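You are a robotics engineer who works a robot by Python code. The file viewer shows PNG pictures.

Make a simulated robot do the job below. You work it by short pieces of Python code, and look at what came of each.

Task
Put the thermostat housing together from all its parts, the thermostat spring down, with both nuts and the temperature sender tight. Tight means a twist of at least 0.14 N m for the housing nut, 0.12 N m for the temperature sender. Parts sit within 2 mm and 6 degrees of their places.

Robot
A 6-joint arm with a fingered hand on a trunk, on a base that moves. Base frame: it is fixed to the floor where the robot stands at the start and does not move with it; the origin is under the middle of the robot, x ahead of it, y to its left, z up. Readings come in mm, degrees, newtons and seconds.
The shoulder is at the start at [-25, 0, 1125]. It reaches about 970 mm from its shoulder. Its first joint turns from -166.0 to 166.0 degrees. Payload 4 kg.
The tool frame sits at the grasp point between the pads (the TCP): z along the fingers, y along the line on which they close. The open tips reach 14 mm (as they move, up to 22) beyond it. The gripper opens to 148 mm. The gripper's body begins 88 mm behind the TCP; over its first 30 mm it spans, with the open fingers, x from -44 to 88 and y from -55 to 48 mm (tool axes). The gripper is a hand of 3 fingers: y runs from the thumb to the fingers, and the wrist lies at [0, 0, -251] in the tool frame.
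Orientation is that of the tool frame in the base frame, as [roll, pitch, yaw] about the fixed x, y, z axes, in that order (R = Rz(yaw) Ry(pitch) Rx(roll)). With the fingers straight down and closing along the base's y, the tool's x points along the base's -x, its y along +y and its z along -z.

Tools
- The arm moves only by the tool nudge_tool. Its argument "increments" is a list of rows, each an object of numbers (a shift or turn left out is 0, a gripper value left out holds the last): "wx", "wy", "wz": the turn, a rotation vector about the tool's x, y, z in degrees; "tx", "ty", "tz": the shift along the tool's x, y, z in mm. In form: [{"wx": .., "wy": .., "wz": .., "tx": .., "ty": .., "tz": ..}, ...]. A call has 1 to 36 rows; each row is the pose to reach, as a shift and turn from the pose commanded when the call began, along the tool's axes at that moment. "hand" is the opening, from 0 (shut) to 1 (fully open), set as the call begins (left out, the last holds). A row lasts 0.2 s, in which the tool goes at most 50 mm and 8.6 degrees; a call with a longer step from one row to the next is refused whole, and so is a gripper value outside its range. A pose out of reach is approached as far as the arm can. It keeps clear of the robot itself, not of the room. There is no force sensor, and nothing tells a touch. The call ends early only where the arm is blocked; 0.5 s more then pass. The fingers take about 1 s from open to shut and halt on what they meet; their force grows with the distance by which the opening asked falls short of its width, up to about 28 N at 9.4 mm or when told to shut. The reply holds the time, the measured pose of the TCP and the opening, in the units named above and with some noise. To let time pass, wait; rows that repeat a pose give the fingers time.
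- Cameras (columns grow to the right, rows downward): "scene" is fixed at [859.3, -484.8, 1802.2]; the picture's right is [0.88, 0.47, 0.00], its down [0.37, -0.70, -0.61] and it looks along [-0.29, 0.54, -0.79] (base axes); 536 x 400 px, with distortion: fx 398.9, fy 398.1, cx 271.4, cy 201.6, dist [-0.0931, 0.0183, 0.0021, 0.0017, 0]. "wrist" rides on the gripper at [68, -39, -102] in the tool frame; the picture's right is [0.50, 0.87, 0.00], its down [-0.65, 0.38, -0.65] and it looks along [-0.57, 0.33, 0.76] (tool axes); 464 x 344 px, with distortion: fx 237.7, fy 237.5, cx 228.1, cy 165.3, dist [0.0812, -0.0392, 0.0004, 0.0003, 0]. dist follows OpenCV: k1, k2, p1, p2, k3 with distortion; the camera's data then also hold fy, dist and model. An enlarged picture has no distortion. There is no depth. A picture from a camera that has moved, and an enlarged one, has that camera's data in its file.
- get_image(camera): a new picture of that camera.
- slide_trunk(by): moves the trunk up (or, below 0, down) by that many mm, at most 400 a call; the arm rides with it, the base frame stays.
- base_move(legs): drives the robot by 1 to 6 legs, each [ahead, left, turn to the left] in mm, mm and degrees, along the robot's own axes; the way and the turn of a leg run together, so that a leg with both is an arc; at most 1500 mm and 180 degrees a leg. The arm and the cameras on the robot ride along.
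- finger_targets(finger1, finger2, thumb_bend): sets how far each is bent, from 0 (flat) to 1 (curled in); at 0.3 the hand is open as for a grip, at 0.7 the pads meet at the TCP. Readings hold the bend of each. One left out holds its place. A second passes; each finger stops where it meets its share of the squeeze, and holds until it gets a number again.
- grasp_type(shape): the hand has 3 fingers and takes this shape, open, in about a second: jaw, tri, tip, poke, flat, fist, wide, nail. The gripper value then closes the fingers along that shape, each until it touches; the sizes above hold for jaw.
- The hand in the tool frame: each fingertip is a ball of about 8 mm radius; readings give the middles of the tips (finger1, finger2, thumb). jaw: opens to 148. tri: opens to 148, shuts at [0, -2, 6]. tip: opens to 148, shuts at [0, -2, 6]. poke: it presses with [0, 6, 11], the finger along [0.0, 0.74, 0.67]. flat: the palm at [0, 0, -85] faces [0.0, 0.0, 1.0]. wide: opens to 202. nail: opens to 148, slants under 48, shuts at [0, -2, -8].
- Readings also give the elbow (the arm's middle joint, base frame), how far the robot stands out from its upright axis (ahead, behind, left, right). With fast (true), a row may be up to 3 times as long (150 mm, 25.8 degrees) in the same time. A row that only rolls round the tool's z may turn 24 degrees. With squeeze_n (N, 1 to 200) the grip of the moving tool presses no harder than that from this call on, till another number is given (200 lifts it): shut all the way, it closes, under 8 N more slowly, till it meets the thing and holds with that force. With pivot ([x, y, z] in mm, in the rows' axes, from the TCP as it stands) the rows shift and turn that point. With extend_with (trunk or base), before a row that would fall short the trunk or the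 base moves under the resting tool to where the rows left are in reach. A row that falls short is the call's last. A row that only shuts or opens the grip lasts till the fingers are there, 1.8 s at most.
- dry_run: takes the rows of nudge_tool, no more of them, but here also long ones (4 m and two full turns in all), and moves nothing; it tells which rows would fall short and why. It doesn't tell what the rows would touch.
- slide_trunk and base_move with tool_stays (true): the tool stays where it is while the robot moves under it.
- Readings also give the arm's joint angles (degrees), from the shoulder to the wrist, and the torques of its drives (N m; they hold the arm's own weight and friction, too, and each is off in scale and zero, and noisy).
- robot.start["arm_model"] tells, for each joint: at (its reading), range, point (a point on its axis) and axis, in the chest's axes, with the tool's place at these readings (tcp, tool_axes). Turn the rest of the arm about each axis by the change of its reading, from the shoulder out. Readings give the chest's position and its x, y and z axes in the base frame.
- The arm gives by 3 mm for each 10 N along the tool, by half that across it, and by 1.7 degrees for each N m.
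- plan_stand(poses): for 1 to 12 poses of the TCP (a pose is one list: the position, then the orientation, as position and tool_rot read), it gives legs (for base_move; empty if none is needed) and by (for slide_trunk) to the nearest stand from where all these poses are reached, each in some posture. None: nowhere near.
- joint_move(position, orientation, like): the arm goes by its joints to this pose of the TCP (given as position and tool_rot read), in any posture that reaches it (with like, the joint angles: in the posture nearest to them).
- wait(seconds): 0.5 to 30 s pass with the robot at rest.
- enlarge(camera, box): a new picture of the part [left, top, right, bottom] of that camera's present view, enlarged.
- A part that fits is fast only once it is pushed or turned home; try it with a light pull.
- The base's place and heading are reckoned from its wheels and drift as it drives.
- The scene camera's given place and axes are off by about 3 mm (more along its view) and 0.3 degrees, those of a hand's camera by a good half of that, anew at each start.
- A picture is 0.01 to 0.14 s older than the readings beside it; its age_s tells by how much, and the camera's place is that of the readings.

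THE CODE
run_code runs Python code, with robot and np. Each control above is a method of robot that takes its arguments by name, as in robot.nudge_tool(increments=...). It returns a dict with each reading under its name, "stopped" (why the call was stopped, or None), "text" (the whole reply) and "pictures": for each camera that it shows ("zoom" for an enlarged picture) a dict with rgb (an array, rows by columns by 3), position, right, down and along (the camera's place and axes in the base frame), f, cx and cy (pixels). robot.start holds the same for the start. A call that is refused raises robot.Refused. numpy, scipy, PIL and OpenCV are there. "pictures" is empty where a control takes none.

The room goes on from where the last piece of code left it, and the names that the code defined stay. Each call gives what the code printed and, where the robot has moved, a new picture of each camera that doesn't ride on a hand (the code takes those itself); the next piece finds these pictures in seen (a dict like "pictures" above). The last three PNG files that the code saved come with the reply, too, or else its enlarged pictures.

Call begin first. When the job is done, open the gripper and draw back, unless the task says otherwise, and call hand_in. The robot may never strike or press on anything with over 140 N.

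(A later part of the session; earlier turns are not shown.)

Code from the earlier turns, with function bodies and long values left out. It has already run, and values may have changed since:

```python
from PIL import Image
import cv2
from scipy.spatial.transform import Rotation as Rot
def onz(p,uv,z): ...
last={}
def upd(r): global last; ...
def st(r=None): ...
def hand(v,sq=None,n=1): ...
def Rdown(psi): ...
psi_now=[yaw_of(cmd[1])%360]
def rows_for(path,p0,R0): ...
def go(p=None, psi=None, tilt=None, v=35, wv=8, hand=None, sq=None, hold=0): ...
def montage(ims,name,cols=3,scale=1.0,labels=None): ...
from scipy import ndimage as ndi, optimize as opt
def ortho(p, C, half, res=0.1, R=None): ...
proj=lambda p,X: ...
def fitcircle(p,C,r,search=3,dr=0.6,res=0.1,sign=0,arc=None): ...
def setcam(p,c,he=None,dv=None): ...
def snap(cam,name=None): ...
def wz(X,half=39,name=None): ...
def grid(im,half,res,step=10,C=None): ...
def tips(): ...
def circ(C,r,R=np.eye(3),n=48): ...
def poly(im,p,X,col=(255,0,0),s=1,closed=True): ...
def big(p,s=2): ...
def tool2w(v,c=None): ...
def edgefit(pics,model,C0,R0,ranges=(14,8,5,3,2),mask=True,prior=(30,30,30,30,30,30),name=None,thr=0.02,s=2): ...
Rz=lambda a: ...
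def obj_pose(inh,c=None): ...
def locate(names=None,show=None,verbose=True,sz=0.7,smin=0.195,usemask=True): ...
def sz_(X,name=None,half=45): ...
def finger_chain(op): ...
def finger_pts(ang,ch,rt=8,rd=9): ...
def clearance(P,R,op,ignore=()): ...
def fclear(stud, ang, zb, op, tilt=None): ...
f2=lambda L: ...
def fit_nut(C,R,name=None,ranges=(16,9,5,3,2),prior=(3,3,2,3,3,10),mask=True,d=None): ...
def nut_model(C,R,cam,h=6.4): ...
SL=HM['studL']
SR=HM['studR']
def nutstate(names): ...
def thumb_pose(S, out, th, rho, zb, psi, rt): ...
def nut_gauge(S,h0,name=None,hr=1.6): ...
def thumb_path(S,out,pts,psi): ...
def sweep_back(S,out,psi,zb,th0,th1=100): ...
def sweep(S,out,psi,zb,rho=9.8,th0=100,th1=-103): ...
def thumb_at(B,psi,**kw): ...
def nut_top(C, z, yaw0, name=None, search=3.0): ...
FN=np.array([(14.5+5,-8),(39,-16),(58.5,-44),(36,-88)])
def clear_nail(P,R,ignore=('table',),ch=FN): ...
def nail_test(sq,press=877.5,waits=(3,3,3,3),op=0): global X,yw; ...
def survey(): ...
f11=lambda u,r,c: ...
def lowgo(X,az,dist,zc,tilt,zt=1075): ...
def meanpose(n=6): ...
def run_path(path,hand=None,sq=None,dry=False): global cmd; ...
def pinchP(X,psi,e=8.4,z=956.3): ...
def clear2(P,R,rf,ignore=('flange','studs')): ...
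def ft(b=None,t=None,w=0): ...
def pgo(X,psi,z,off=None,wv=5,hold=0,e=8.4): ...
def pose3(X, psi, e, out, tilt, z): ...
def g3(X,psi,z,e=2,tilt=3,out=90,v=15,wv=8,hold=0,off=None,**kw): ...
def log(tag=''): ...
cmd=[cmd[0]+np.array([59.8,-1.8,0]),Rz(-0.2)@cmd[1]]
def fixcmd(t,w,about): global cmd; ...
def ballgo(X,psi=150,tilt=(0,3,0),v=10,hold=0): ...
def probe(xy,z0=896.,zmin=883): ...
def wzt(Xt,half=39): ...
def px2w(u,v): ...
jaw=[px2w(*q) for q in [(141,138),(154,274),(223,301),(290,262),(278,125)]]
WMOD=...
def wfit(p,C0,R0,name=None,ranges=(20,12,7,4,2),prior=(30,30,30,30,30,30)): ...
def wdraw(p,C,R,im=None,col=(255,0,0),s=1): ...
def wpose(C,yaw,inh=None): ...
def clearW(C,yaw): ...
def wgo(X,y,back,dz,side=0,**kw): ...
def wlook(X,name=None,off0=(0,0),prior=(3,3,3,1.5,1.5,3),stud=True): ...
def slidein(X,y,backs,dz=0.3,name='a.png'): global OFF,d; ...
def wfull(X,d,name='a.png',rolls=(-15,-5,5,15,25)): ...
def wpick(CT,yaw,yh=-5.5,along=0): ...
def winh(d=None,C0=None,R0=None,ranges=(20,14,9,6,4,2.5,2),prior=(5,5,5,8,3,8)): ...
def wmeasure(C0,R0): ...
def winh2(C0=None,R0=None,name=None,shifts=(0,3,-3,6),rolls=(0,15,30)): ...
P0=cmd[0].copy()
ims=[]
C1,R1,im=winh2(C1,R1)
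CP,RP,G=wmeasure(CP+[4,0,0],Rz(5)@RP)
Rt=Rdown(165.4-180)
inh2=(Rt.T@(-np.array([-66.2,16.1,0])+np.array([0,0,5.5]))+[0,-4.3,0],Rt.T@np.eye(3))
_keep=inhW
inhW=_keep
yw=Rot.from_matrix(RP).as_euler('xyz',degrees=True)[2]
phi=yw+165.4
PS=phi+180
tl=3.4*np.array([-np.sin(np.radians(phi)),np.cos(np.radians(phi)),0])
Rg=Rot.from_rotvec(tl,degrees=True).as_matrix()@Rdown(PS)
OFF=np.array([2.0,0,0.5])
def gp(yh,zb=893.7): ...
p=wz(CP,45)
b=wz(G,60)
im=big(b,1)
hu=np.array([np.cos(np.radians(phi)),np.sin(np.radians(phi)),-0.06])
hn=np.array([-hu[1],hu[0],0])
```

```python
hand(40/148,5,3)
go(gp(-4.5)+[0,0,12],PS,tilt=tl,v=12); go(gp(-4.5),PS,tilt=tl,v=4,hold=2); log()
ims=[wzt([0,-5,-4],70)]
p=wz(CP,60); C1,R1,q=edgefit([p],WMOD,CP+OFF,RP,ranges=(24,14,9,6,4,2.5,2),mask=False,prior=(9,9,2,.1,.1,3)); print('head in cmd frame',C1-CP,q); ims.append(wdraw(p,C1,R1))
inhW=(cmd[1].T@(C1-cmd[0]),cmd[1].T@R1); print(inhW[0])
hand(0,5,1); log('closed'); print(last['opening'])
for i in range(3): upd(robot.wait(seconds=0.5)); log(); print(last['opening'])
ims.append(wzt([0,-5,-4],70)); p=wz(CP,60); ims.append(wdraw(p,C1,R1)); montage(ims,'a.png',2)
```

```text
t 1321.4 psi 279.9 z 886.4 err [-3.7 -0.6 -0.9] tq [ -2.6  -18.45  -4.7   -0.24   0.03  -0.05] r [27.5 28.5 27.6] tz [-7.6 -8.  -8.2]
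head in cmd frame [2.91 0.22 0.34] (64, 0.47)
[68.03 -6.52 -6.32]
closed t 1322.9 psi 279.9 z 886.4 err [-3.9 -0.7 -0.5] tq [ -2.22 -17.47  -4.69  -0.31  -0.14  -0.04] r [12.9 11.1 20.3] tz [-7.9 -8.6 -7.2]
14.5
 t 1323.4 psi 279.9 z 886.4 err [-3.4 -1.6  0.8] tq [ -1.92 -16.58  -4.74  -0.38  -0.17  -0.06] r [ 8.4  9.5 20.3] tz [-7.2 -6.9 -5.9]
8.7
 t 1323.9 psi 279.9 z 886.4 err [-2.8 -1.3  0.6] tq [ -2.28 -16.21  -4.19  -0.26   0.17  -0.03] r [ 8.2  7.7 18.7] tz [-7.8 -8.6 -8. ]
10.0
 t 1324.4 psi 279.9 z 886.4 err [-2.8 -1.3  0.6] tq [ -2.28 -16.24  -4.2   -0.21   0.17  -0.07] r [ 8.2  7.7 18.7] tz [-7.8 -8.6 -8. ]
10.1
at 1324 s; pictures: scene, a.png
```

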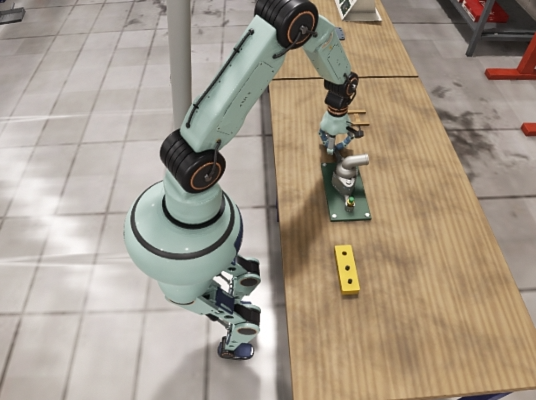

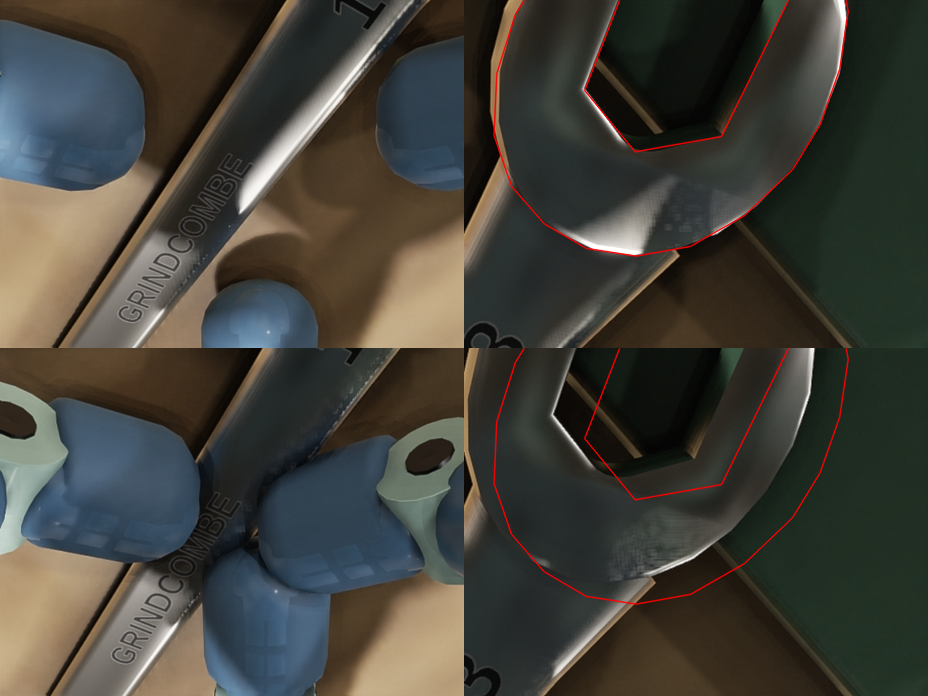

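```python
def winh3(C0,R0,shifts=(0,),rolls=(0,),half=60):
    p=wz(C0,half); best=[]
    for sft in shifts:
        for rl in rolls:
            C1,R1,q=edgefit([p],WMOD,C0+sft*R0[:,1],R0@Rot.from_euler('x',rl,degrees=True).as_matrix(),ranges=(24,14,9,6,4,2.5,2),mask=False,prior=(5,5,3,5,1,3)); best.append((q[1]/q[0]**3,C1,R1,q))
    _,C1,R1,q=min(best,key=lambda b:b[0])
    print(last['time_s'],'inh',(cmd[1].T@(C1-cmd[0])).round(2),'rpy',Rot.from_matrix(R1).as_euler('xyz',degrees=True).round(1),q,tips().round(1))
    return C1,R1,wdraw(p,C1,R1)
C_,R_=obj_pose(inhW); C1,R1,im=winh3(C_,R_,shifts=(0,2,3.5,-2)); ims=[im]; inhW=(cmd[1].T@(C1-cmd[0]),cmd[1].T@R1)
P0=cmd[0].copy()
go(P0+[0,0,10],PS,tilt=tl,v=5,hold=1); log('lift'); C1,R1,im=winh3(*obj_pose(inhW),shifts=(0,2,-2),rolls=(0,-12,12)); ims.append(im)
go(P0+[0,12,14],PS,tilt=tl); go(P0+[0,0,10],PS,tilt=tl); upd(robot.wait(seconds=2)); C1,R1,im=winh3(C1,R1); ims.append(im)
ims.append(sz_(cmd[0],None,45)); montage(ims,'a.png',2)
```

```text
1324.4 inh [66.48 -3.14  0.03] rpy [  9.5 -12.  -66.5] (51, 0.22) [ 8.2 -7.8  7.7 -8.6 18.7 -8. ]
lift t 1325.2 psi 279.9 z 896.4 err [-3.9 -2.7 -0.4] tq [ -2.55 -17.67  -5.6   -0.13   0.14  -0.12] r [ 8.2  7.7 18.7] tz [-7.8 -8.6 -8. ]
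1325.2 inh [67.04 -1.46  6.02] rpy [ 17.4  -9.9 -76.6] (50, 0.3) [ 8.2 -7.8  7.7 -8.6 18.7 -8. ]
1328.4 inh [67.4  -0.49  7.77] rpy [ 18.5  -7.3 -77.3] (46, 0.24) [ 8.2 -7.8  7.7 -8.6 18.7 -8. ]
at 1328 s; pictures: scene, a.png
```

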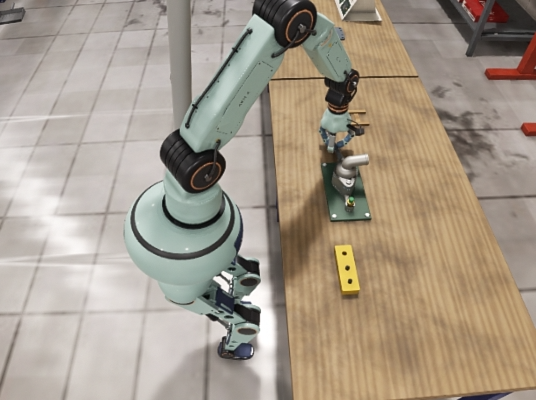

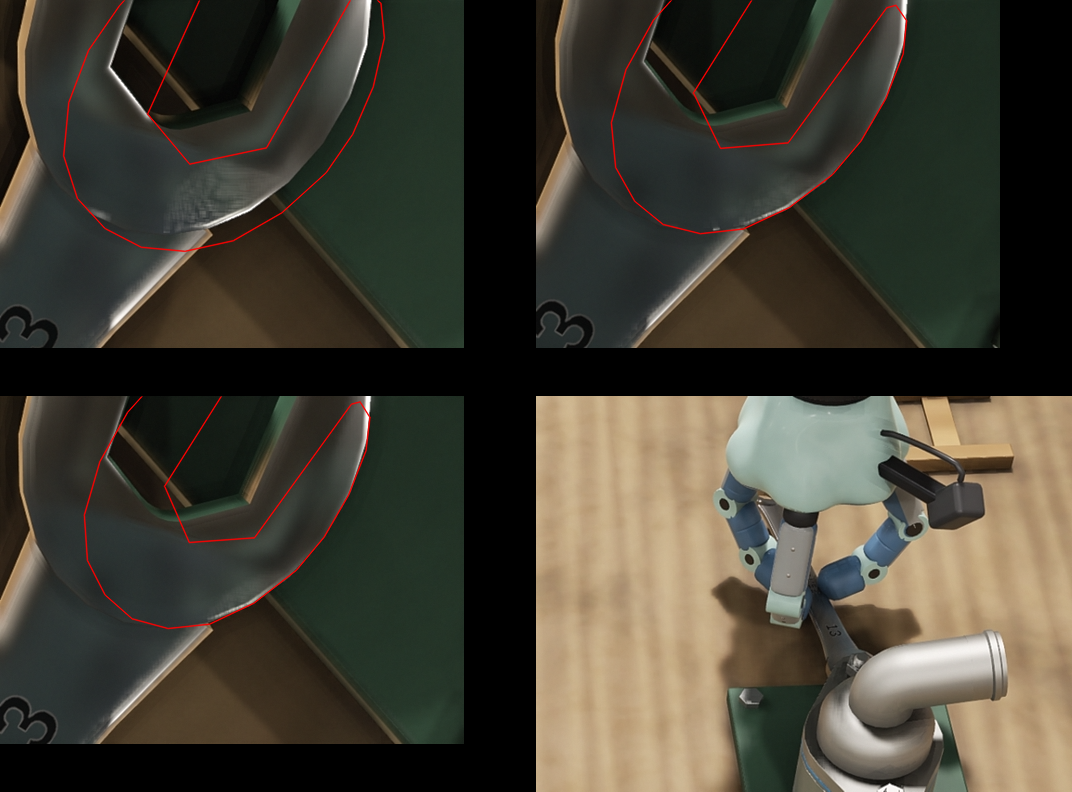

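```python
go([735,125,905],PS,v=12,hold=1); log()
JT2=np.array([68,-8,-6.]); p=wzt(JT2,70); s=sz_(tool2w(JT2),None,45)
montage([big(p,2),big(s,2)],'a.png',2); print(tool2w(JT2))
```

```text
t 1329.9 psi 279.9 z 905.0 err [-3.6  1.  -1.9] tq [ -2.44 -19.37  -5.47  -0.13  -0.05  -0.12] r [ 8.2  7.7 18.7] tz [-7.8 -8.6 -8. ]
[754.52  59.37 911.  ]
at 1330 s; pictures: scene
```

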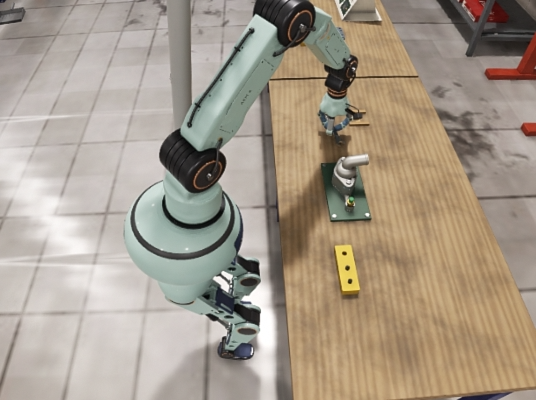

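```python
Image.fromarray(big(p,2)).save('a.png'); Image.fromarray(big(s,2)).save('b.png')
```

```text
at 1330 s; pictures: a.png, b.png
```

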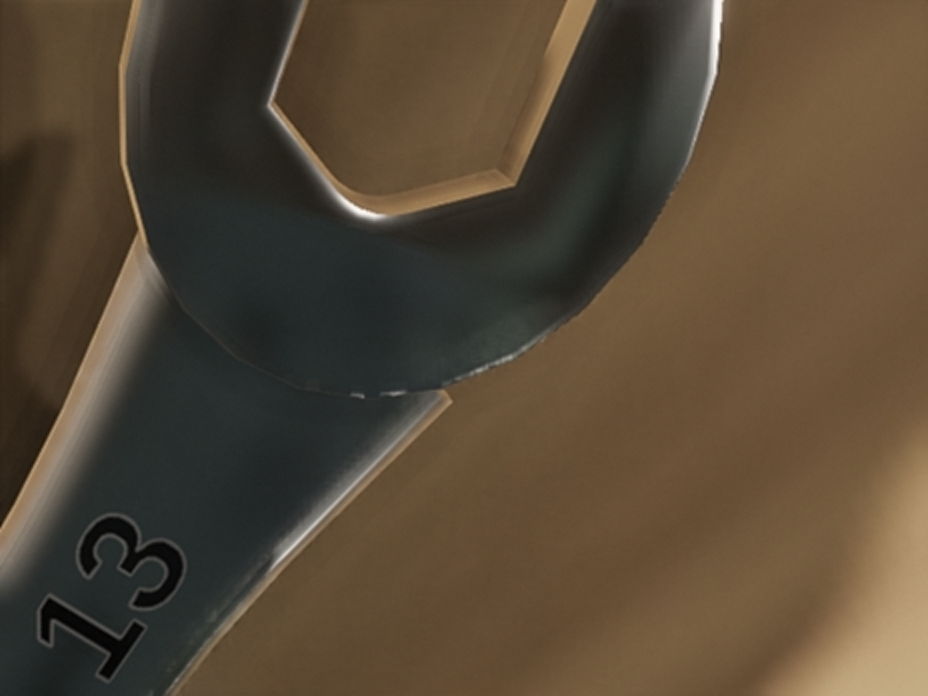

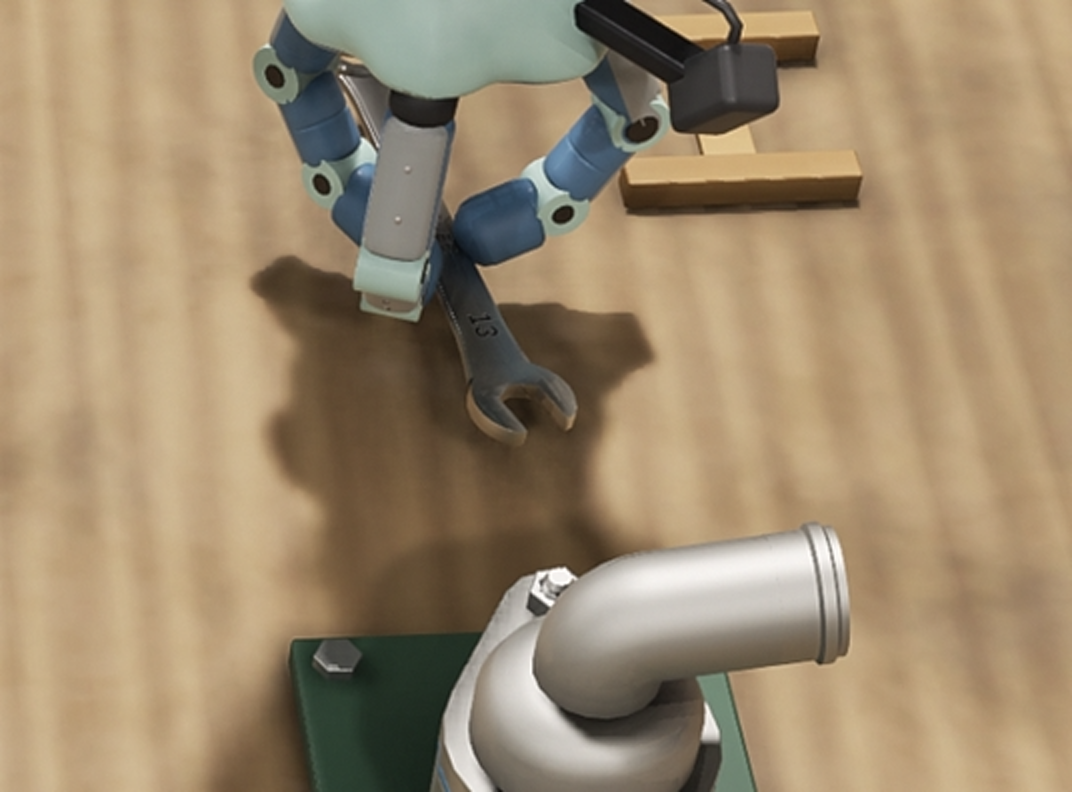

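```python
dh=np.array([-3.0,-0.3,-0.6,0,0,0]); pc=setcam(p,p['cmd'],None,dh)
def half(uv): return (np.array(uv)+.5)/2-.5
obs=[(pc,jaw[1],half((273,104))),(pc,jaw[2],half((372,220))),(pc,jaw[3],half((514,185))),(s,jaw[0],half((571,418))),(s,jaw[4],half((526,432)))]
def f(x):
    R=Rot.from_euler('xyz',x[3:],degrees=True).as_matrix()
    return np.r_[np.concatenate([proj(q,x[:3]+R@X)[0]-uv for q,X,uv in obs]),x[3]/10,x[4]/2]
o=opt.least_squares(f,np.r_[tool2w(JT2),0,0,-66]); print(o.x,o.fun.round(1))
C1,R1,q=edgefit([pc,s],WMOD,o.x[:3],Rot.from_euler('xyz',o.x[3:],degrees=True).as_matrix(),ranges=(8,5,3,2),mask=False,prior=(3,3,3,5,1.5,3))
print(C1,Rot.from_matrix(R1).as_euler('xyz',degrees=True),q, cmd[1].T@(C1-dh[:3]-cmd[0]))
montage([wdraw(pc,C1,R1),wdraw(s,C1,R1,s=3)[426:774,572:1036]],'a.png',2,1.5)
```

```text
[753.99  59.19 910.3   -0.22   2.76 -65.13] [ 1.2  1.5 -2.4 -2.4  1.2  0.7 -1.  -0.9  0.9  0.3 -0.   1.4]
[753.96  59.34 909.75] [ -3.76   0.9  -64.21] (143, 0.41) [ 68.15 -10.45  -5.35]
at 1330 s; pictures: a.png
```

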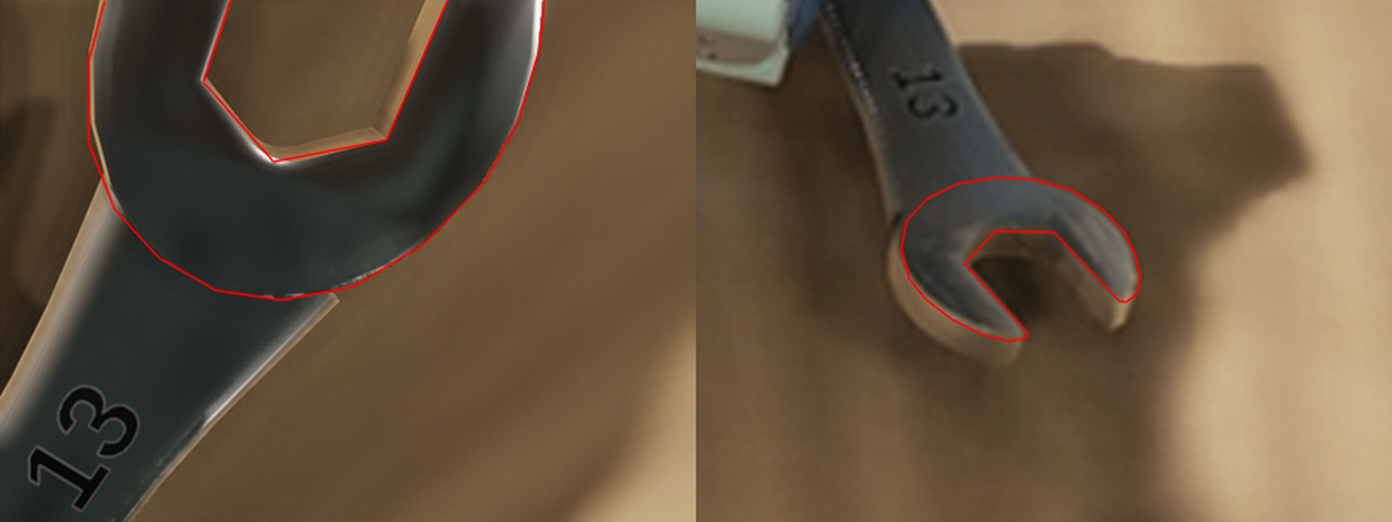

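```python
Rwt=Rot.from_euler('xyz',[-3.0,0.5,-64.4],degrees=True).as_matrix()
inhW=(np.array([68.15,-10.45,-5.35]),cmd[1].T@Rwt); FNc=np.array([[8,-8],[27.5,-16],[50,-44],[36,-88.]])
OFF=np.array([3.0,0.3,0.6]); Y=-55
path=[wpose(np.array([SL[0],SL[1],947.7+dz])-bk*Rz(Y)[:,0]+OFF,Y) for bk,dz in ((70,12),(30,9),(0,9),(0,0))]
print(robot.dry_run(increments=rows_for(path,cmd[0],cmd[1]))['text']); st()
go([735,125,960],PS,v=12)
wgo(SL,Y-4,70,12,v=12); st(); print(last['text'])
```

```text
every row is in reach
fingertips at the last pose, as now bent (base frame): [[601.0, 364.0, 950.0], [592.0, 372.0, 950.0], [612.0, 387.0, 951.0]]
t 1329.9 pos [731.36 125.98 903.1 ] rpy [-179.9   -0.3  -80.2] open 9.6 nail bend [0.74, 0.74, 0.57] q [-41.8, 33.2, 0.0, 100.5, -8.1, 40.9, -144.2]
t 1333.1 pos [673.77  73.12 953.3 ] rpy [-177.     0.   -74.8] open 9.1 nail bend [0.74, 0.74, 0.57] q [-42.4, 18.0, 0.0, 118.2, -10.8, 35.9, -146.7]
time_s: 1333.1
position: [541.3, 407.8, 953.3]
tool_rot: [-177.0, 0.0, -44.0]
opening: 9.1
shape: nail
bend: [0.74, 0.74, 0.57]
fingertips: [[6.6, 4.8, -7.8], [-5.9, 4.9, -8.6], [0.1, -18.7, -8.0]]
joint angles: [-42.4, 18.0, 0.0, 118.2, -10.8, 35.9, -146.7]
joint torques: [-2.45, -14.42, 1.22, -5.85, -0.13, 0.0, -0.03]
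elbow: [472.3, 162.6, 1451.6]
joints allow a turn about the tool's z of: [320.0, -20.0]
trunk travel left (down, up): [-274.0, 42.0]
robot x, y, heading: [405.7, 6.7, 28.8]
stands out: [387.0, 278.0, 343.0, 260.0]
chest position: [360.4, -18.8, 1129.9]
chest axes: [[0.8691, 0.4764, -0.1328], [-0.4807, 0.8769, 0.0001], [0.1165, 0.0638, 0.9911]]
at 1333 s; pictures: scene
```

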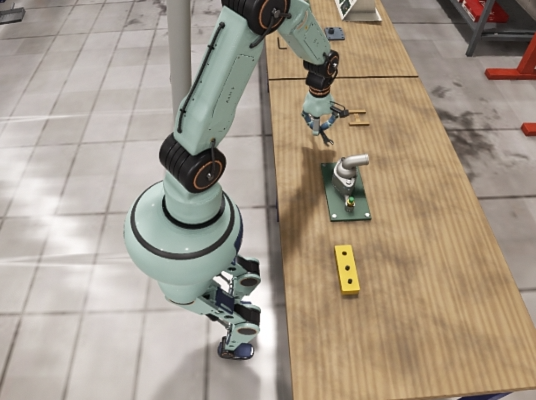

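```python
Y=-53
def wlook2(X,name='a.png',stud=False,zfree=0.5):
    C_,R_=obj_pose(inhW)
    p=wzt([68,-8,-6],60); s=sz_((C_+X)/2,None,45)
    Ca,Ra,q=edgefit([p],WMOD,C_,R_,ranges=(14,9,6,4,2.5,2),mask=False,prior=(3,3,0.7,2,0.3,2))
    Cb,Rb,q2=edgefit([s],WMOD,Ca-OFF,Ra,ranges=(7,5,3,2),mask=False,prior=(3,3,0.02,0.2,0.1,0.2))
    e=Rot.from_matrix(Ra).as_euler('xyz',degrees=True); Rl=Rz(e[2]).T
    print('  inhand shift',(Rl@(Ca-C_)).round(2),'rpy',e.round(1),q,'| scene: jaw rel stud',(Rl@(Cb-X))[:2].round(2),'z',Cb[2].round(1),q2)
    a=wdraw(p,Ca,Ra); b=wdraw(s,Cb,Rb,s=3)
    for S_ in (SL,SR): poly(b,s,circ(S_,3),(0,255,0),3)
    if stud:
        Yc,rr,ss,v=fitcircle(p,X+OFF,2.98,2.5,0.15,0.06); poly(a,p,circ(Yc,3),(0,255,0)); print('  wrist: jaw rel stud',(Rl@(Ca-Yc))[:2].round(2),'hand off',(X-Yc)[:2].round(2),round(ss,2))
    b=b[600-261:600+261,804-348:804+348]
    montage([cv2.resize(a,None,fx=1.5,fy=1.5,interpolation=cv2.INTER_CUBIC),b],name,2)
    return Ca,Ra,Cb
wgo(SL,Y,40,10,v=10); wgo(SL,Y,20,9,v=6,hold=2); log()
Ca,Ra,Cb=wlook2(SL)
```

```text
t 1335.7 psi 291.2 z 951.8 err [-3.5 -0.9 -1.1] tq [ -2.45 -14.56  -5.52  -0.28  -0.07  -0.04] r [ 8.2  7.4 18.7] tz [-7.8 -8.7 -8. ]
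  inhand shift [-0.25 -0.19 -1.1 ] rpy [ -3.3   0.  -52.7] (58, 0.3) | scene: jaw rel stud [-20.15   0.67] z 955.6 (87, 0.3)
at 1336 s; pictures: scene, a.png
```

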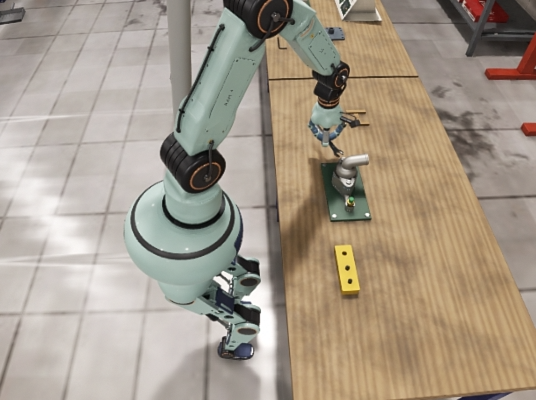

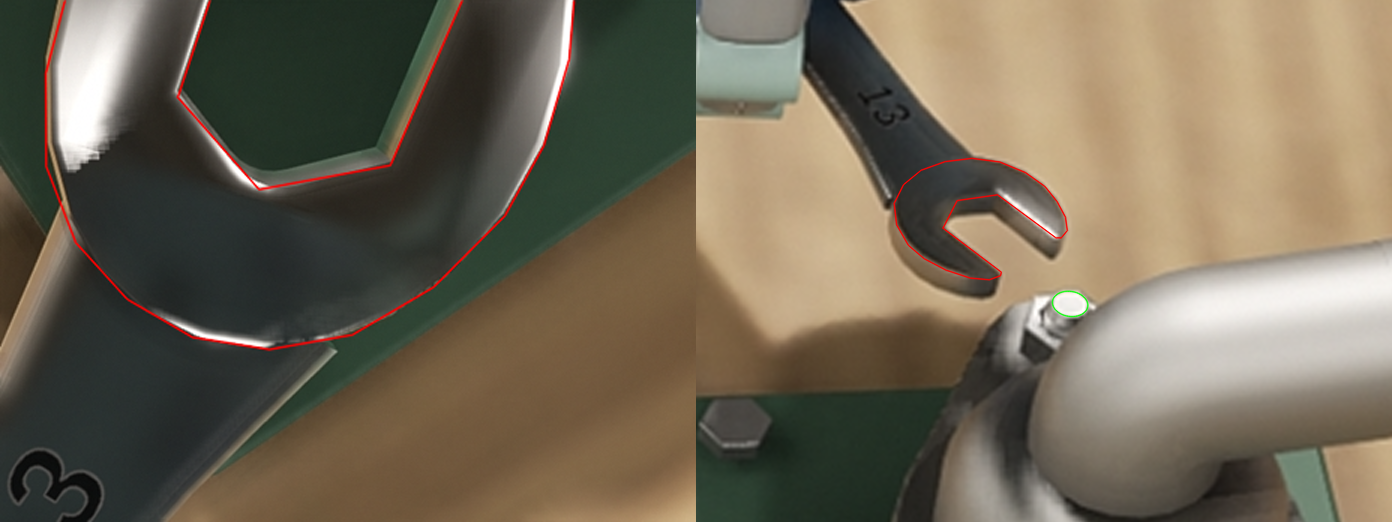

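```python
wgo(SL,Y,8,9.5,v=4); wgo(SL,Y,1.5,9.5,v=4,hold=2); log()
Ca,Ra,Cb=wlook2(SL,stud=True)
```

```text
t 1337.7 psi 291.2 z 952.3 err [-4.2 -0.8  0.1] tq [ -2.3  -14.42  -5.54  -0.28  -0.03  -0.02] r [ 8.2  7.4 18.7] tz [-7.8 -8.7 -8. ]
  inhand shift [ 0.31  0.08 -0.08] rpy [ -1.1   5.5 -52.9] (55, 0.33) | scene: jaw rel stud [-0.76 -0.92] z 957.1 (86, 0.24)
  wrist: jaw rel stud [1.37 1.02] hand off [-0.71 -1.77] 0.2
at 1338 s; pictures: scene, a.png
```

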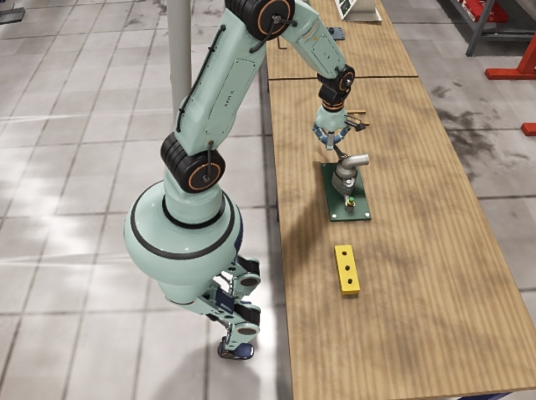

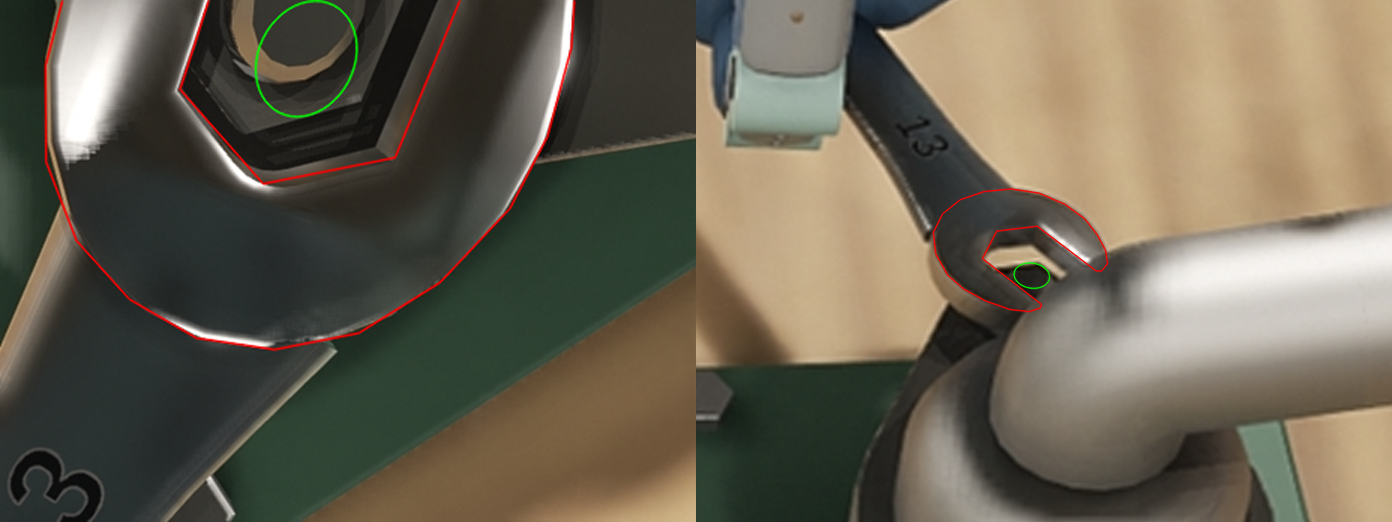

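```python
p=wzt([68,-8,-6],60); C_,R_=obj_pose(inhW)
def uv15(u,v): return (np.array([u,v])+.5)/1.5-.5
for zj in (-1,0):
    zz=C_[2]+zj
    a=onz(p,uv15(178,92),zz); b=onz(p,uv15(391,163),zz); vtx=onz(p,uv15(260,189),zz); mid=(a+b)/2
    pts=np.array([onz(p,uv15(*q),952.3+OFF[2]) for q in [(252,40),(290,67),(335,50),(352,15)]])
    c=opt.least_squares(lambda c:np.hypot(*(pts[:,:2]-c).T)-3.0,pts[:,:2].mean(0)+Rz(Y)[:2,0]).x
    n1=onz(p,uv15(248,133),948.3+OFF[2]); n2=onz(p,uv15(360,105),948.3+OFF[2]); Rl=Rz(Y).T
    print('w',np.linalg.norm(a-b).round(2),'throatmid-stud',(Rl@(mid-np.r_[c,0]))[:2],'hand off',(SL[:2]-c).round(2),'corners',(Rl@(n1-np.r_[c,0]))[:2],(Rl@(n2-np.r_[c,0]))[:2])
Image.fromarray(np.clip((big(p,2)/255.)**0.6*255,0,255).astype(np.uint8)).save('a.png')
```

```text
w 13.87 throatmid-stud [-5.49 -0.75] hand off [-3.09 -0.75] corners [-7.22 -0.38] [-3.94 -6.64]
w 13.73 throatmid-stud [-5.39 -0.52] hand off [-3.09 -0.75] corners [-7.22 -0.38] [-3.94 -6.64]
at 1338 s; pictures: a.png
```

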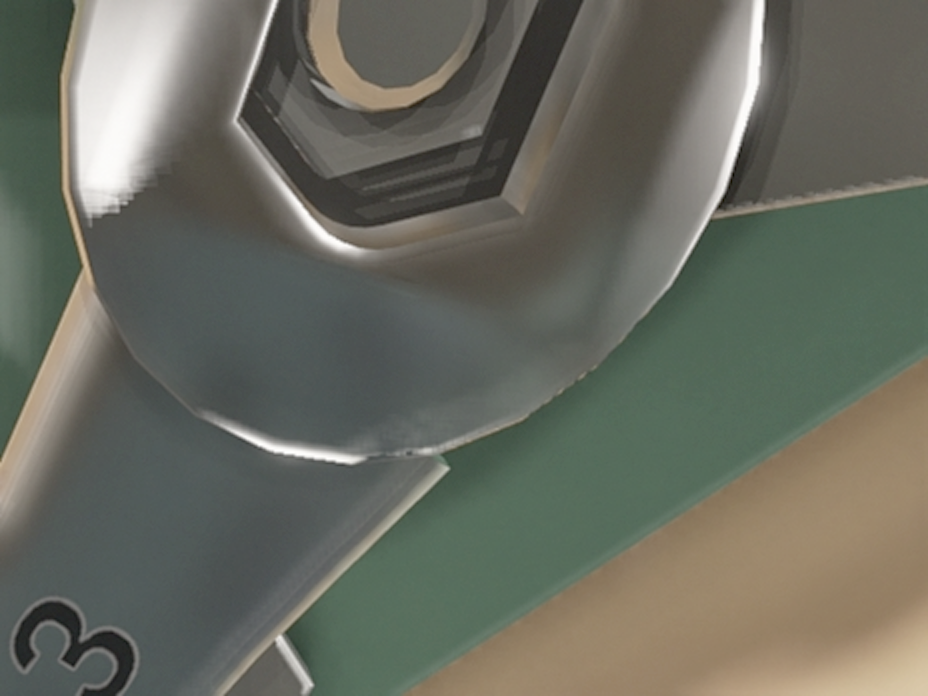

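```python
OFF=OFF+0.6*Rz(Y)[:,1]; Y=-52.5
wgo(SL,Y,21,9.5,v=6); wgo(SL,Y,20,2.7,v=4); 
def step(X,y,bk,dz,side=0,name='a.png'):
    wgo(X,y,bk,dz,side,v=3,hold=1); log('back %.1f'%bk); Ca,Ra,Cb=wlook2(X,name)
    C_,R_=obj_pose(inhW); sh=Rz(y).T@(Ca-C_); rel=Rz(y).T@(Cb-X)
    return sh,rel
for bk in (17,14,11,8):
    sh,rel=step(SL,Y,bk,2.7)
    if -rel[0]-bk>1.8 or abs(sh[1])>2 or abs(sh[0])>1.5: print('stop'); break
```

```text
back 17.0 t 1340.3 psi 291.7 z 945.5 err [-4.1 -2.  -1.7] tq [ -2.1  -14.58  -5.53  -0.19  -0.08  -0.08] r [ 8.2  7.4 18.7] tz [-7.8 -8.7 -8. ]
  inhand shift [-0.24 -0.17 -1.05] rpy [ -3.1  -0.2 -52. ] (58, 0.3) | scene: jaw rel stud [-16.92   0.21] z 949.4 (87, 0.29)
back 14.0 t 1341.0 psi 291.7 z 945.5 err [-4.4 -1.  -0.6] tq [ -1.54 -14.88  -5.2   -0.39   0.07  -0.08] r [ 8.2  7.4 18.7] tz [-7.8 -8.7 -8. ]
  inhand shift [ 0.27  0.4  -0.35] rpy [ -1.8   4.8 -53.7] (55, 0.33) | scene: jaw rel stud [-13.28  -0.97] z 950.0 (83, 0.21)
back 11.0 t 1341.8 psi 291.7 z 945.5 err [-4.9  0.7 -1.2] tq [  1.58 -14.46  -5.24  -1.05   0.21  -0.05] r [ 8.2  8.8 18.7] tz [-7.8 -8.5 -8. ]
  inhand shift [-0.71 -0.25 -0.34] rpy [ -1.2   4.9 -54.1] (60, 0.22) | scene: jaw rel stud [-13.29  -0.84] z 950.1 (85, 0.23)
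stop
at 1342 s; pictures: scene, a.png
```

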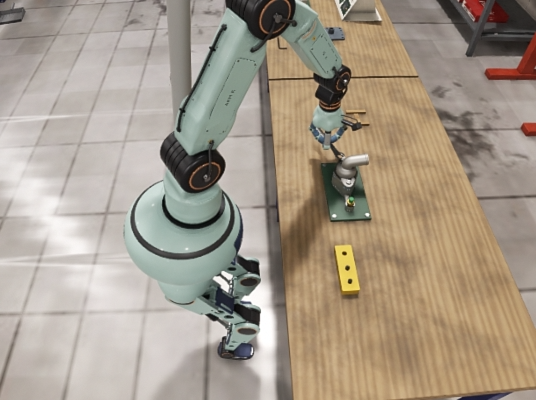

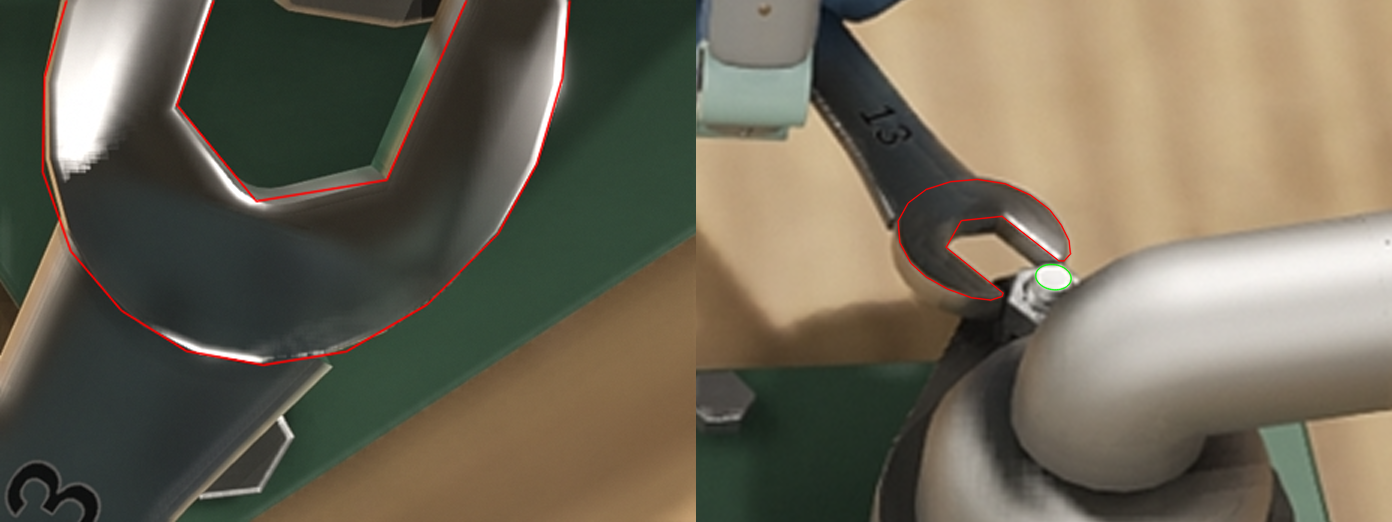

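```python
wgo(SL,Y,15.5,2.7,v=3,hold=1); log('relief')
for bk,sd in ((15,0.9),(13,0.9),(12,0.9)):
    sh,rel=step(SL,Y,bk,2.7,sd)
    if last['joint torques'][0]>-0.6: print('force'); break
```

```text
relief t 1342.5 psi 291.7 z 945.5 err [-4.5 -2.2 -2.6] tq [ -2.13 -14.59  -5.48  -0.21  -0.09  -0.06] r [ 8.2  7.8 18.7] tz [-7.8 -8.7 -8. ]
back 15.0 t 1343.0 psi 291.7 z 945.5 err [-4.2 -1.5 -2.1] tq [ -1.87 -14.56  -5.42  -0.2   -0.09  -0.03] r [ 8.2  7.8 18.7] tz [-7.8 -8.7 -8. ]
  inhand shift [-1.09 -0.02 -1.24] rpy [ -4.6   0.1 -52. ] (61, 0.28) | scene: jaw rel stud [-14.93   0.48] z 949.2 (84, 0.32)
back 13.0 t 1343.9 psi 291.7 z 945.5 err [-4.  -2.1 -1.3] tq [ -2.22 -14.82  -5.37  -0.32  -0.09  -0.04] r [ 6.3  7.  18. ] tz [-7.6 -7.7 -7. ]
  inhand shift [-0.6  -0.27  0.12] rpy [ -2.9  10.8 -52.5] (59, 0.43) | scene: jaw rel stud [-13.21  -0.43] z 950.5 (88, 0.25)
back 12.0 t 1344.4 psi 291.7 z 945.5 err [-4.2 -1.3 -1.4] tq [ -0.58 -14.51  -5.21  -0.59   0.13  -0.03] r [ 6.8  5.4 16.6] tz [-9.1 -8.4 -7.7]
  inhand shift [-0.92 -0.61  0.28] rpy [ -5.1   9.7 -54.3] (62, 0.61) | scene: jaw rel stud [-13.43  -0.22] z 950.7 (86, 0.26)
force
at 1344 s; pictures: scene, a.png
```

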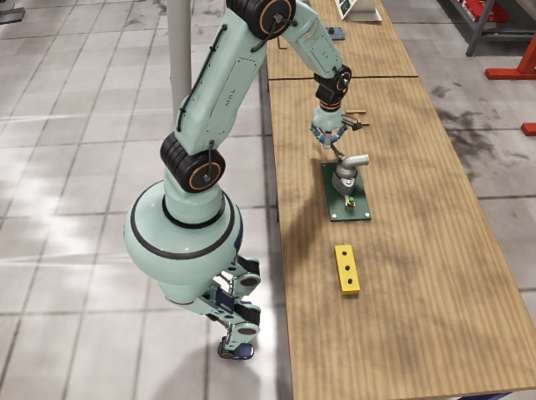

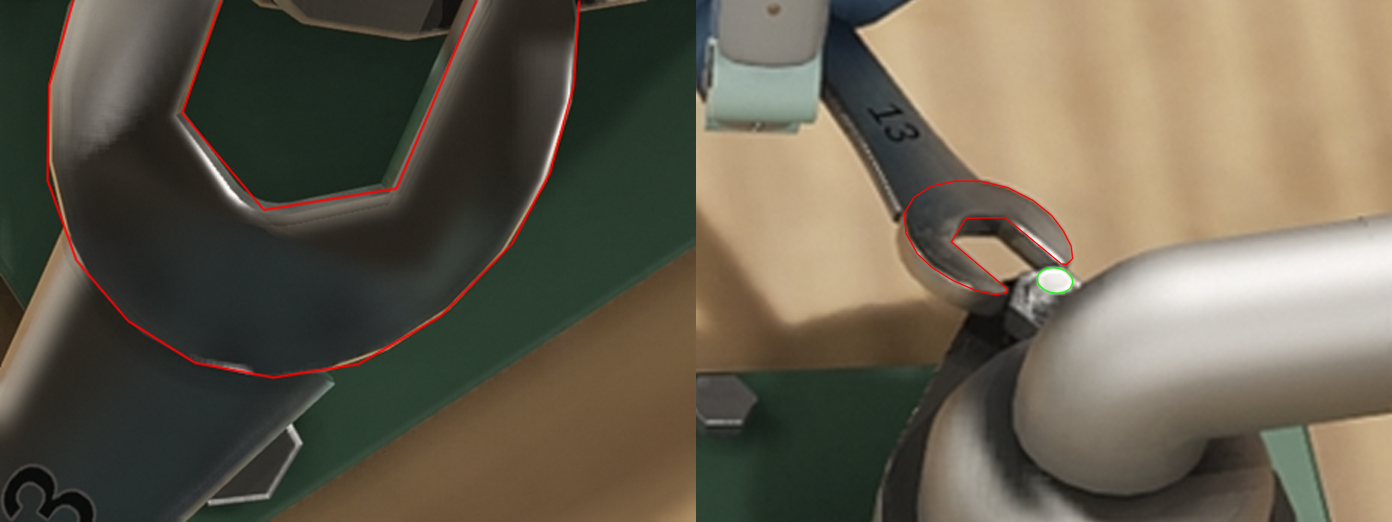

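```python
ps=psi_now[0]; ph=np.radians(ps-180); tl=3.4*np.array([-np.sin(ph),np.cos(ph),0]); Rq=Rot.from_rotvec(tl,degrees=True).as_matrix()@Rdown(ps)
P0,R0_=cmd[0].copy(),cmd[1].copy(); u=Rz(Y)[:,0]; Pe=P0+np.array([2,26,0]); Pe[2]=887
path=[(P0-u*10+[0,0,1],R0_),(np.r_[Pe[:2],P0[2]-6],Rq),(np.r_[Pe[:2],915],Rq),(np.r_[Pe[:2],896],Rq),(np.r_[Pe[:2],890],Rq),(Pe,Rq)]
run_path(path); log(); a_=wzt([60,-8,-6],90)
hand(40/148,5,3); go(Pe+[0,0,45],ps,tilt=tl,v=10,hold=1)
montage([a_,snap('wrist'),sz_(Pe,None,45)],'a.png',3)
```

```text
t 1345.9 psi 291.7 z 887.0 err [-3.  -0.7  0.4] tq [ -2.36 -16.23  -4.29  -0.28  -0.27  -0.01] r [ 5.8  6.  16.1] tz [-8.4 -7.8 -8.6]
at 1349 s; pictures: scene, a.png
```

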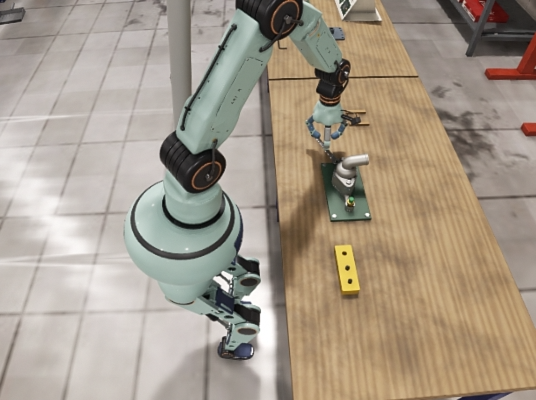

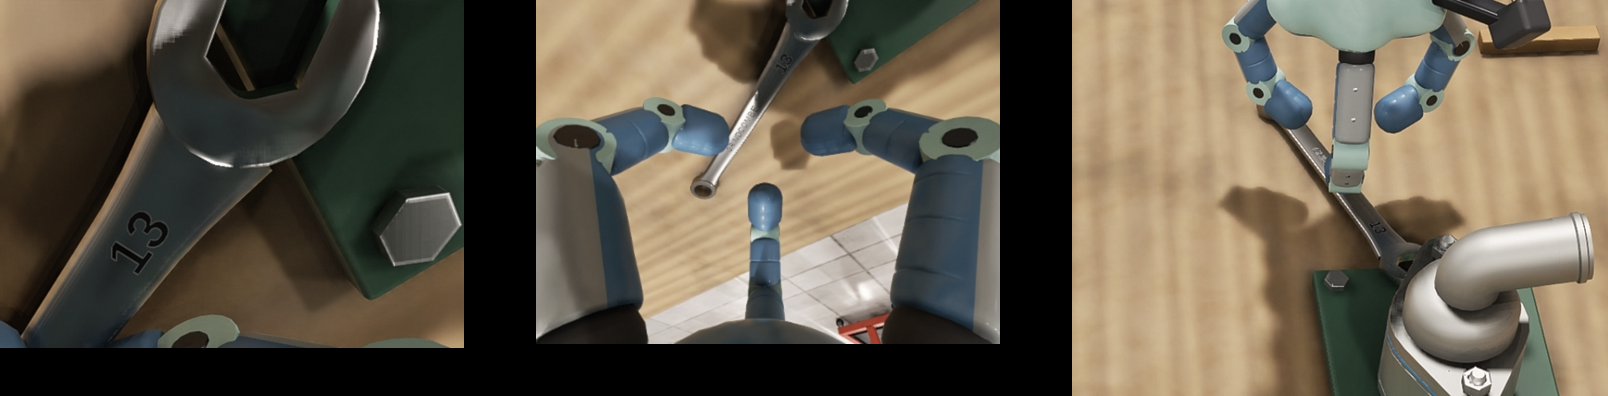

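```python
go([720,70,985],ps,v=20); go([720,70,985],150)
upd(robot.grasp_type(shape='jaw')); hand(120/148,5,2)
def wmeasure(C0,R0,views=((100,(725,62)),(140,(715,70)),(40,(735,75)))):
    VW=[]
    for ps,xy in views:
        go([xy[0],xy[1],975],ps,hold=2); dd=locate(['bNL','bFL','studL','bNR','bFR'],verbose=False,smin=0.27,sz=1.5)
        dd=np.array([-2.6,-.3,-.5,0,0,0]) if dd is None else dd
        a=wz(C0,45); b=wz(C0+R0@np.array([-66.2,16.1,1.0]),45); VW.append([setcam(x,x['cmd'],None,dd) for x in (a,b)])
    best=[]
    for dx,dy in ((0,0),(3,0),(-3,0),(0,3),(0,-3)):
        C,R,q=edgefit([v[0] for v in VW],WMOD,C0+[dx,dy,0],R0,ranges=(22,16,9,6,4,2.5,2),mask=False,prior=(9,9,2,3,3,8)); best.append((q[1]/q[0]**3,C,R,q))
    _,C,R,q=min(best,key=lambda b:b[0])
    print(C,Rot.from_matrix(R).as_euler('xyz',degrees=True),q)
    G=C+R@np.array([-66.2,16.1,1.0]); print(G)
    montage([wdraw(v[0],C,R) for v in VW]+[grid(ortho(v[1],G,17,0.1),17,0.1,5) for v in VW],'a.png',3); return C,R,G
CP,RP,G=wmeasure(np.array([733,-12,896.5]),Rot.from_euler('xyz',[0,-3.3,-54],degrees=True).as_matrix())
go([738,-60,1060],130); 
g,im=nut_gauge(SL,-3.8,'b.png',0.4); print(g)
```

```text
offset [-1.69  0.41 -1.02  0.01  0.15  0.02] n 3 rms 0.055
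offset [-1.63 -0.81 -1.34 -0.    0.02 -0.03] n 1 rms 0.01
offset [-2.53  0.43 -1.09 -0.25 -0.07  0.08] n 4 rms 0.079
[732.28 -10.31 896.61] [ -0.93  -3.13 -53.73] (269, 0.27)
[706.14  52.55 893.74]
{'yaw': np.float64(6.0), 'h': np.float64(-3.9), 'sc': 0.43, 'off': array([1.63, 1.35]), 'ss': np.float64(0.36)}
at 1366 s; pictures: scene, a.png, b.png
```

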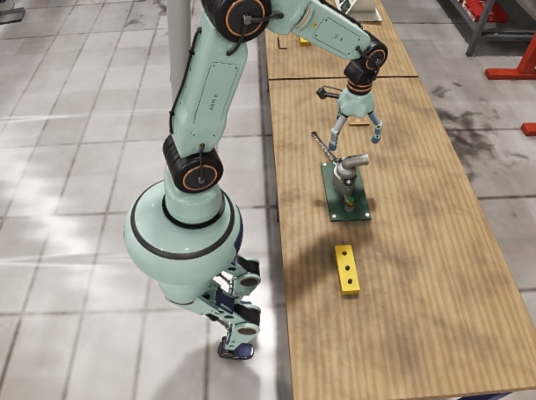

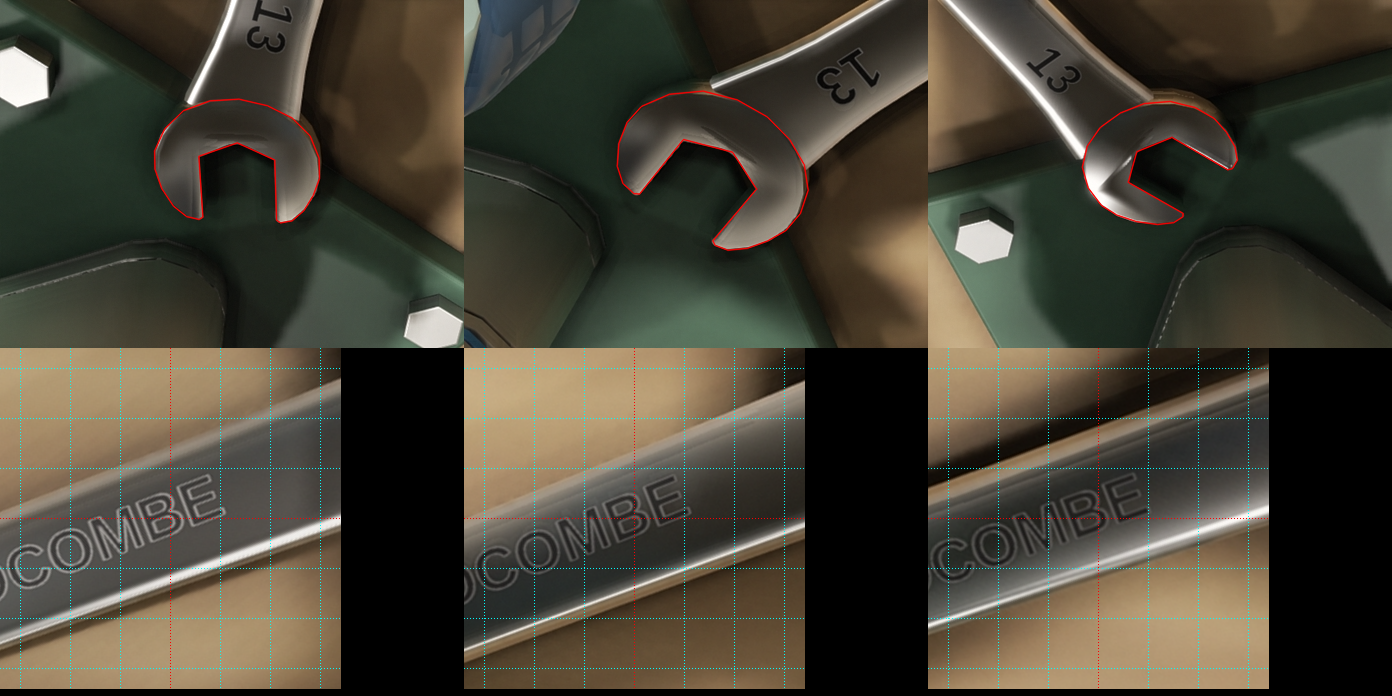

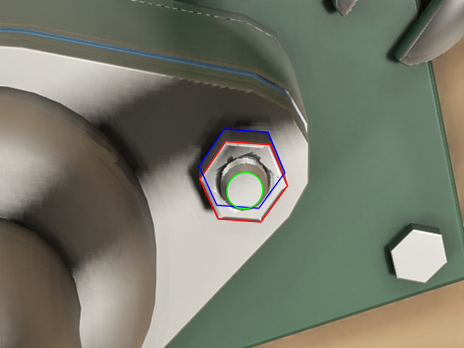

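```python
yw=Rot.from_matrix(RP).as_euler('xyz',degrees=True)[2]; phi=yw+165.4; PS=phi+180
tl=3.2*np.array([-np.sin(np.radians(phi)),np.cos(np.radians(phi)),0]); Rg=Rot.from_rotvec(tl,degrees=True).as_matrix()@Rdown(PS)
go([715,75,1060],150); go([715,75,1020],PS); st()
upd(robot.grasp_type(shape='nail')); hand(40/148,4.5,3); upd(robot.wait(seconds=0.7))
OFF=np.array([3.2,0.5,0.8])
def gp(yh,zb=890.7): return np.array([G[0],G[1],zb])-yh*Rg[:,1]-Rg@[0,0,-8.0]+OFF
go(gp(-4.6)+[0,0,15],PS,tilt=tl,v=15); go(gp(-4.6),PS,tilt=tl,v=4,hold=2); log()
ims=[wzt([0,-5,-8],70)]
p=wzt([68,-8,-8],60); C1,R1,q=edgefit([p],WMOD,CP+OFF,RP,ranges=(24,14,9,6,4,2.5,2),mask=False,prior=(9,9,.5,.1,.1,1)); print('head in cmd frame',C1-CP,q); ims.append(wdraw(p,C1,R1))
inhW=(cmd[1].T@(C1-cmd[0]),cmd[1].T@R1); print(inhW[0])
hand(15/148,4.5,1); log('closed'); print(last['opening'])
for i in range(3): upd(robot.wait(seconds=0.5)); log(); print(last['opening'])
ims.append(wzt([0,-5,-8],70)); p=wzt([68,-8,-8],60); ims.append(wdraw(p,C1,R1)); montage(ims,'a.png',2)
```

```text
t 1370.9 pos [ 710.6    74.56 1018.6 ] rpy [-179.9   -0.3  -68.2] open 119.6 jaw bend [0.38, 0.38, 0.38] q [-39.8, 16.4, 0.0, 106.4, -6.6, 51.5, -160.2]
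 t 1379.0 psi 291.7 z 883.5 err [-2.3 -2.5 -0.7] tq [ -2.   -17.42  -4.91  -0.16   0.1   -0.08] r [28.  27.5 27.7] tz [-8.8 -8.  -8.5]
head in cmd frame [1.78 0.59 0.87] (73, 0.51)
[ 67.69  -4.39 -10.21]
closed t 1380.3 psi 291.7 z 883.5 err [-2.2 -2.6 -0.4] tq [ -2.87 -17.01  -4.81  -0.21   0.1   -0.06] r [15.7 15.1 17.8] tz [-10.2  -9.2  -8.5]
21.3
 t 1380.8 psi 291.7 z 883.5 err [-2.2 -2.5 -0.3] tq [ -2.54 -16.24  -4.29  -0.17   0.11  -0.09] r [15.7 15.1 17.8] tz [-10.2  -9.2  -8.5]
20.7
 t 1381.3 psi 291.7 z 883.5 err [-2.2 -2.5 -0.3] tq [ -2.49 -16.34  -4.32  -0.15   0.11  -0.1 ] r [15.7 15.1 17.8] tz [-10.2  -9.2  -8.5]
20.7
 t 1381.8 psi 291.7 z 883.5 err [-2.2 -2.5 -0.3] tq [ -2.56 -16.19  -4.12  -0.16   0.11  -0.04] r [15.7 15.1 17.8] tz [-10.2  -9.2  -8.5]
20.7
at 1382 s; pictures: scene, a.png
```

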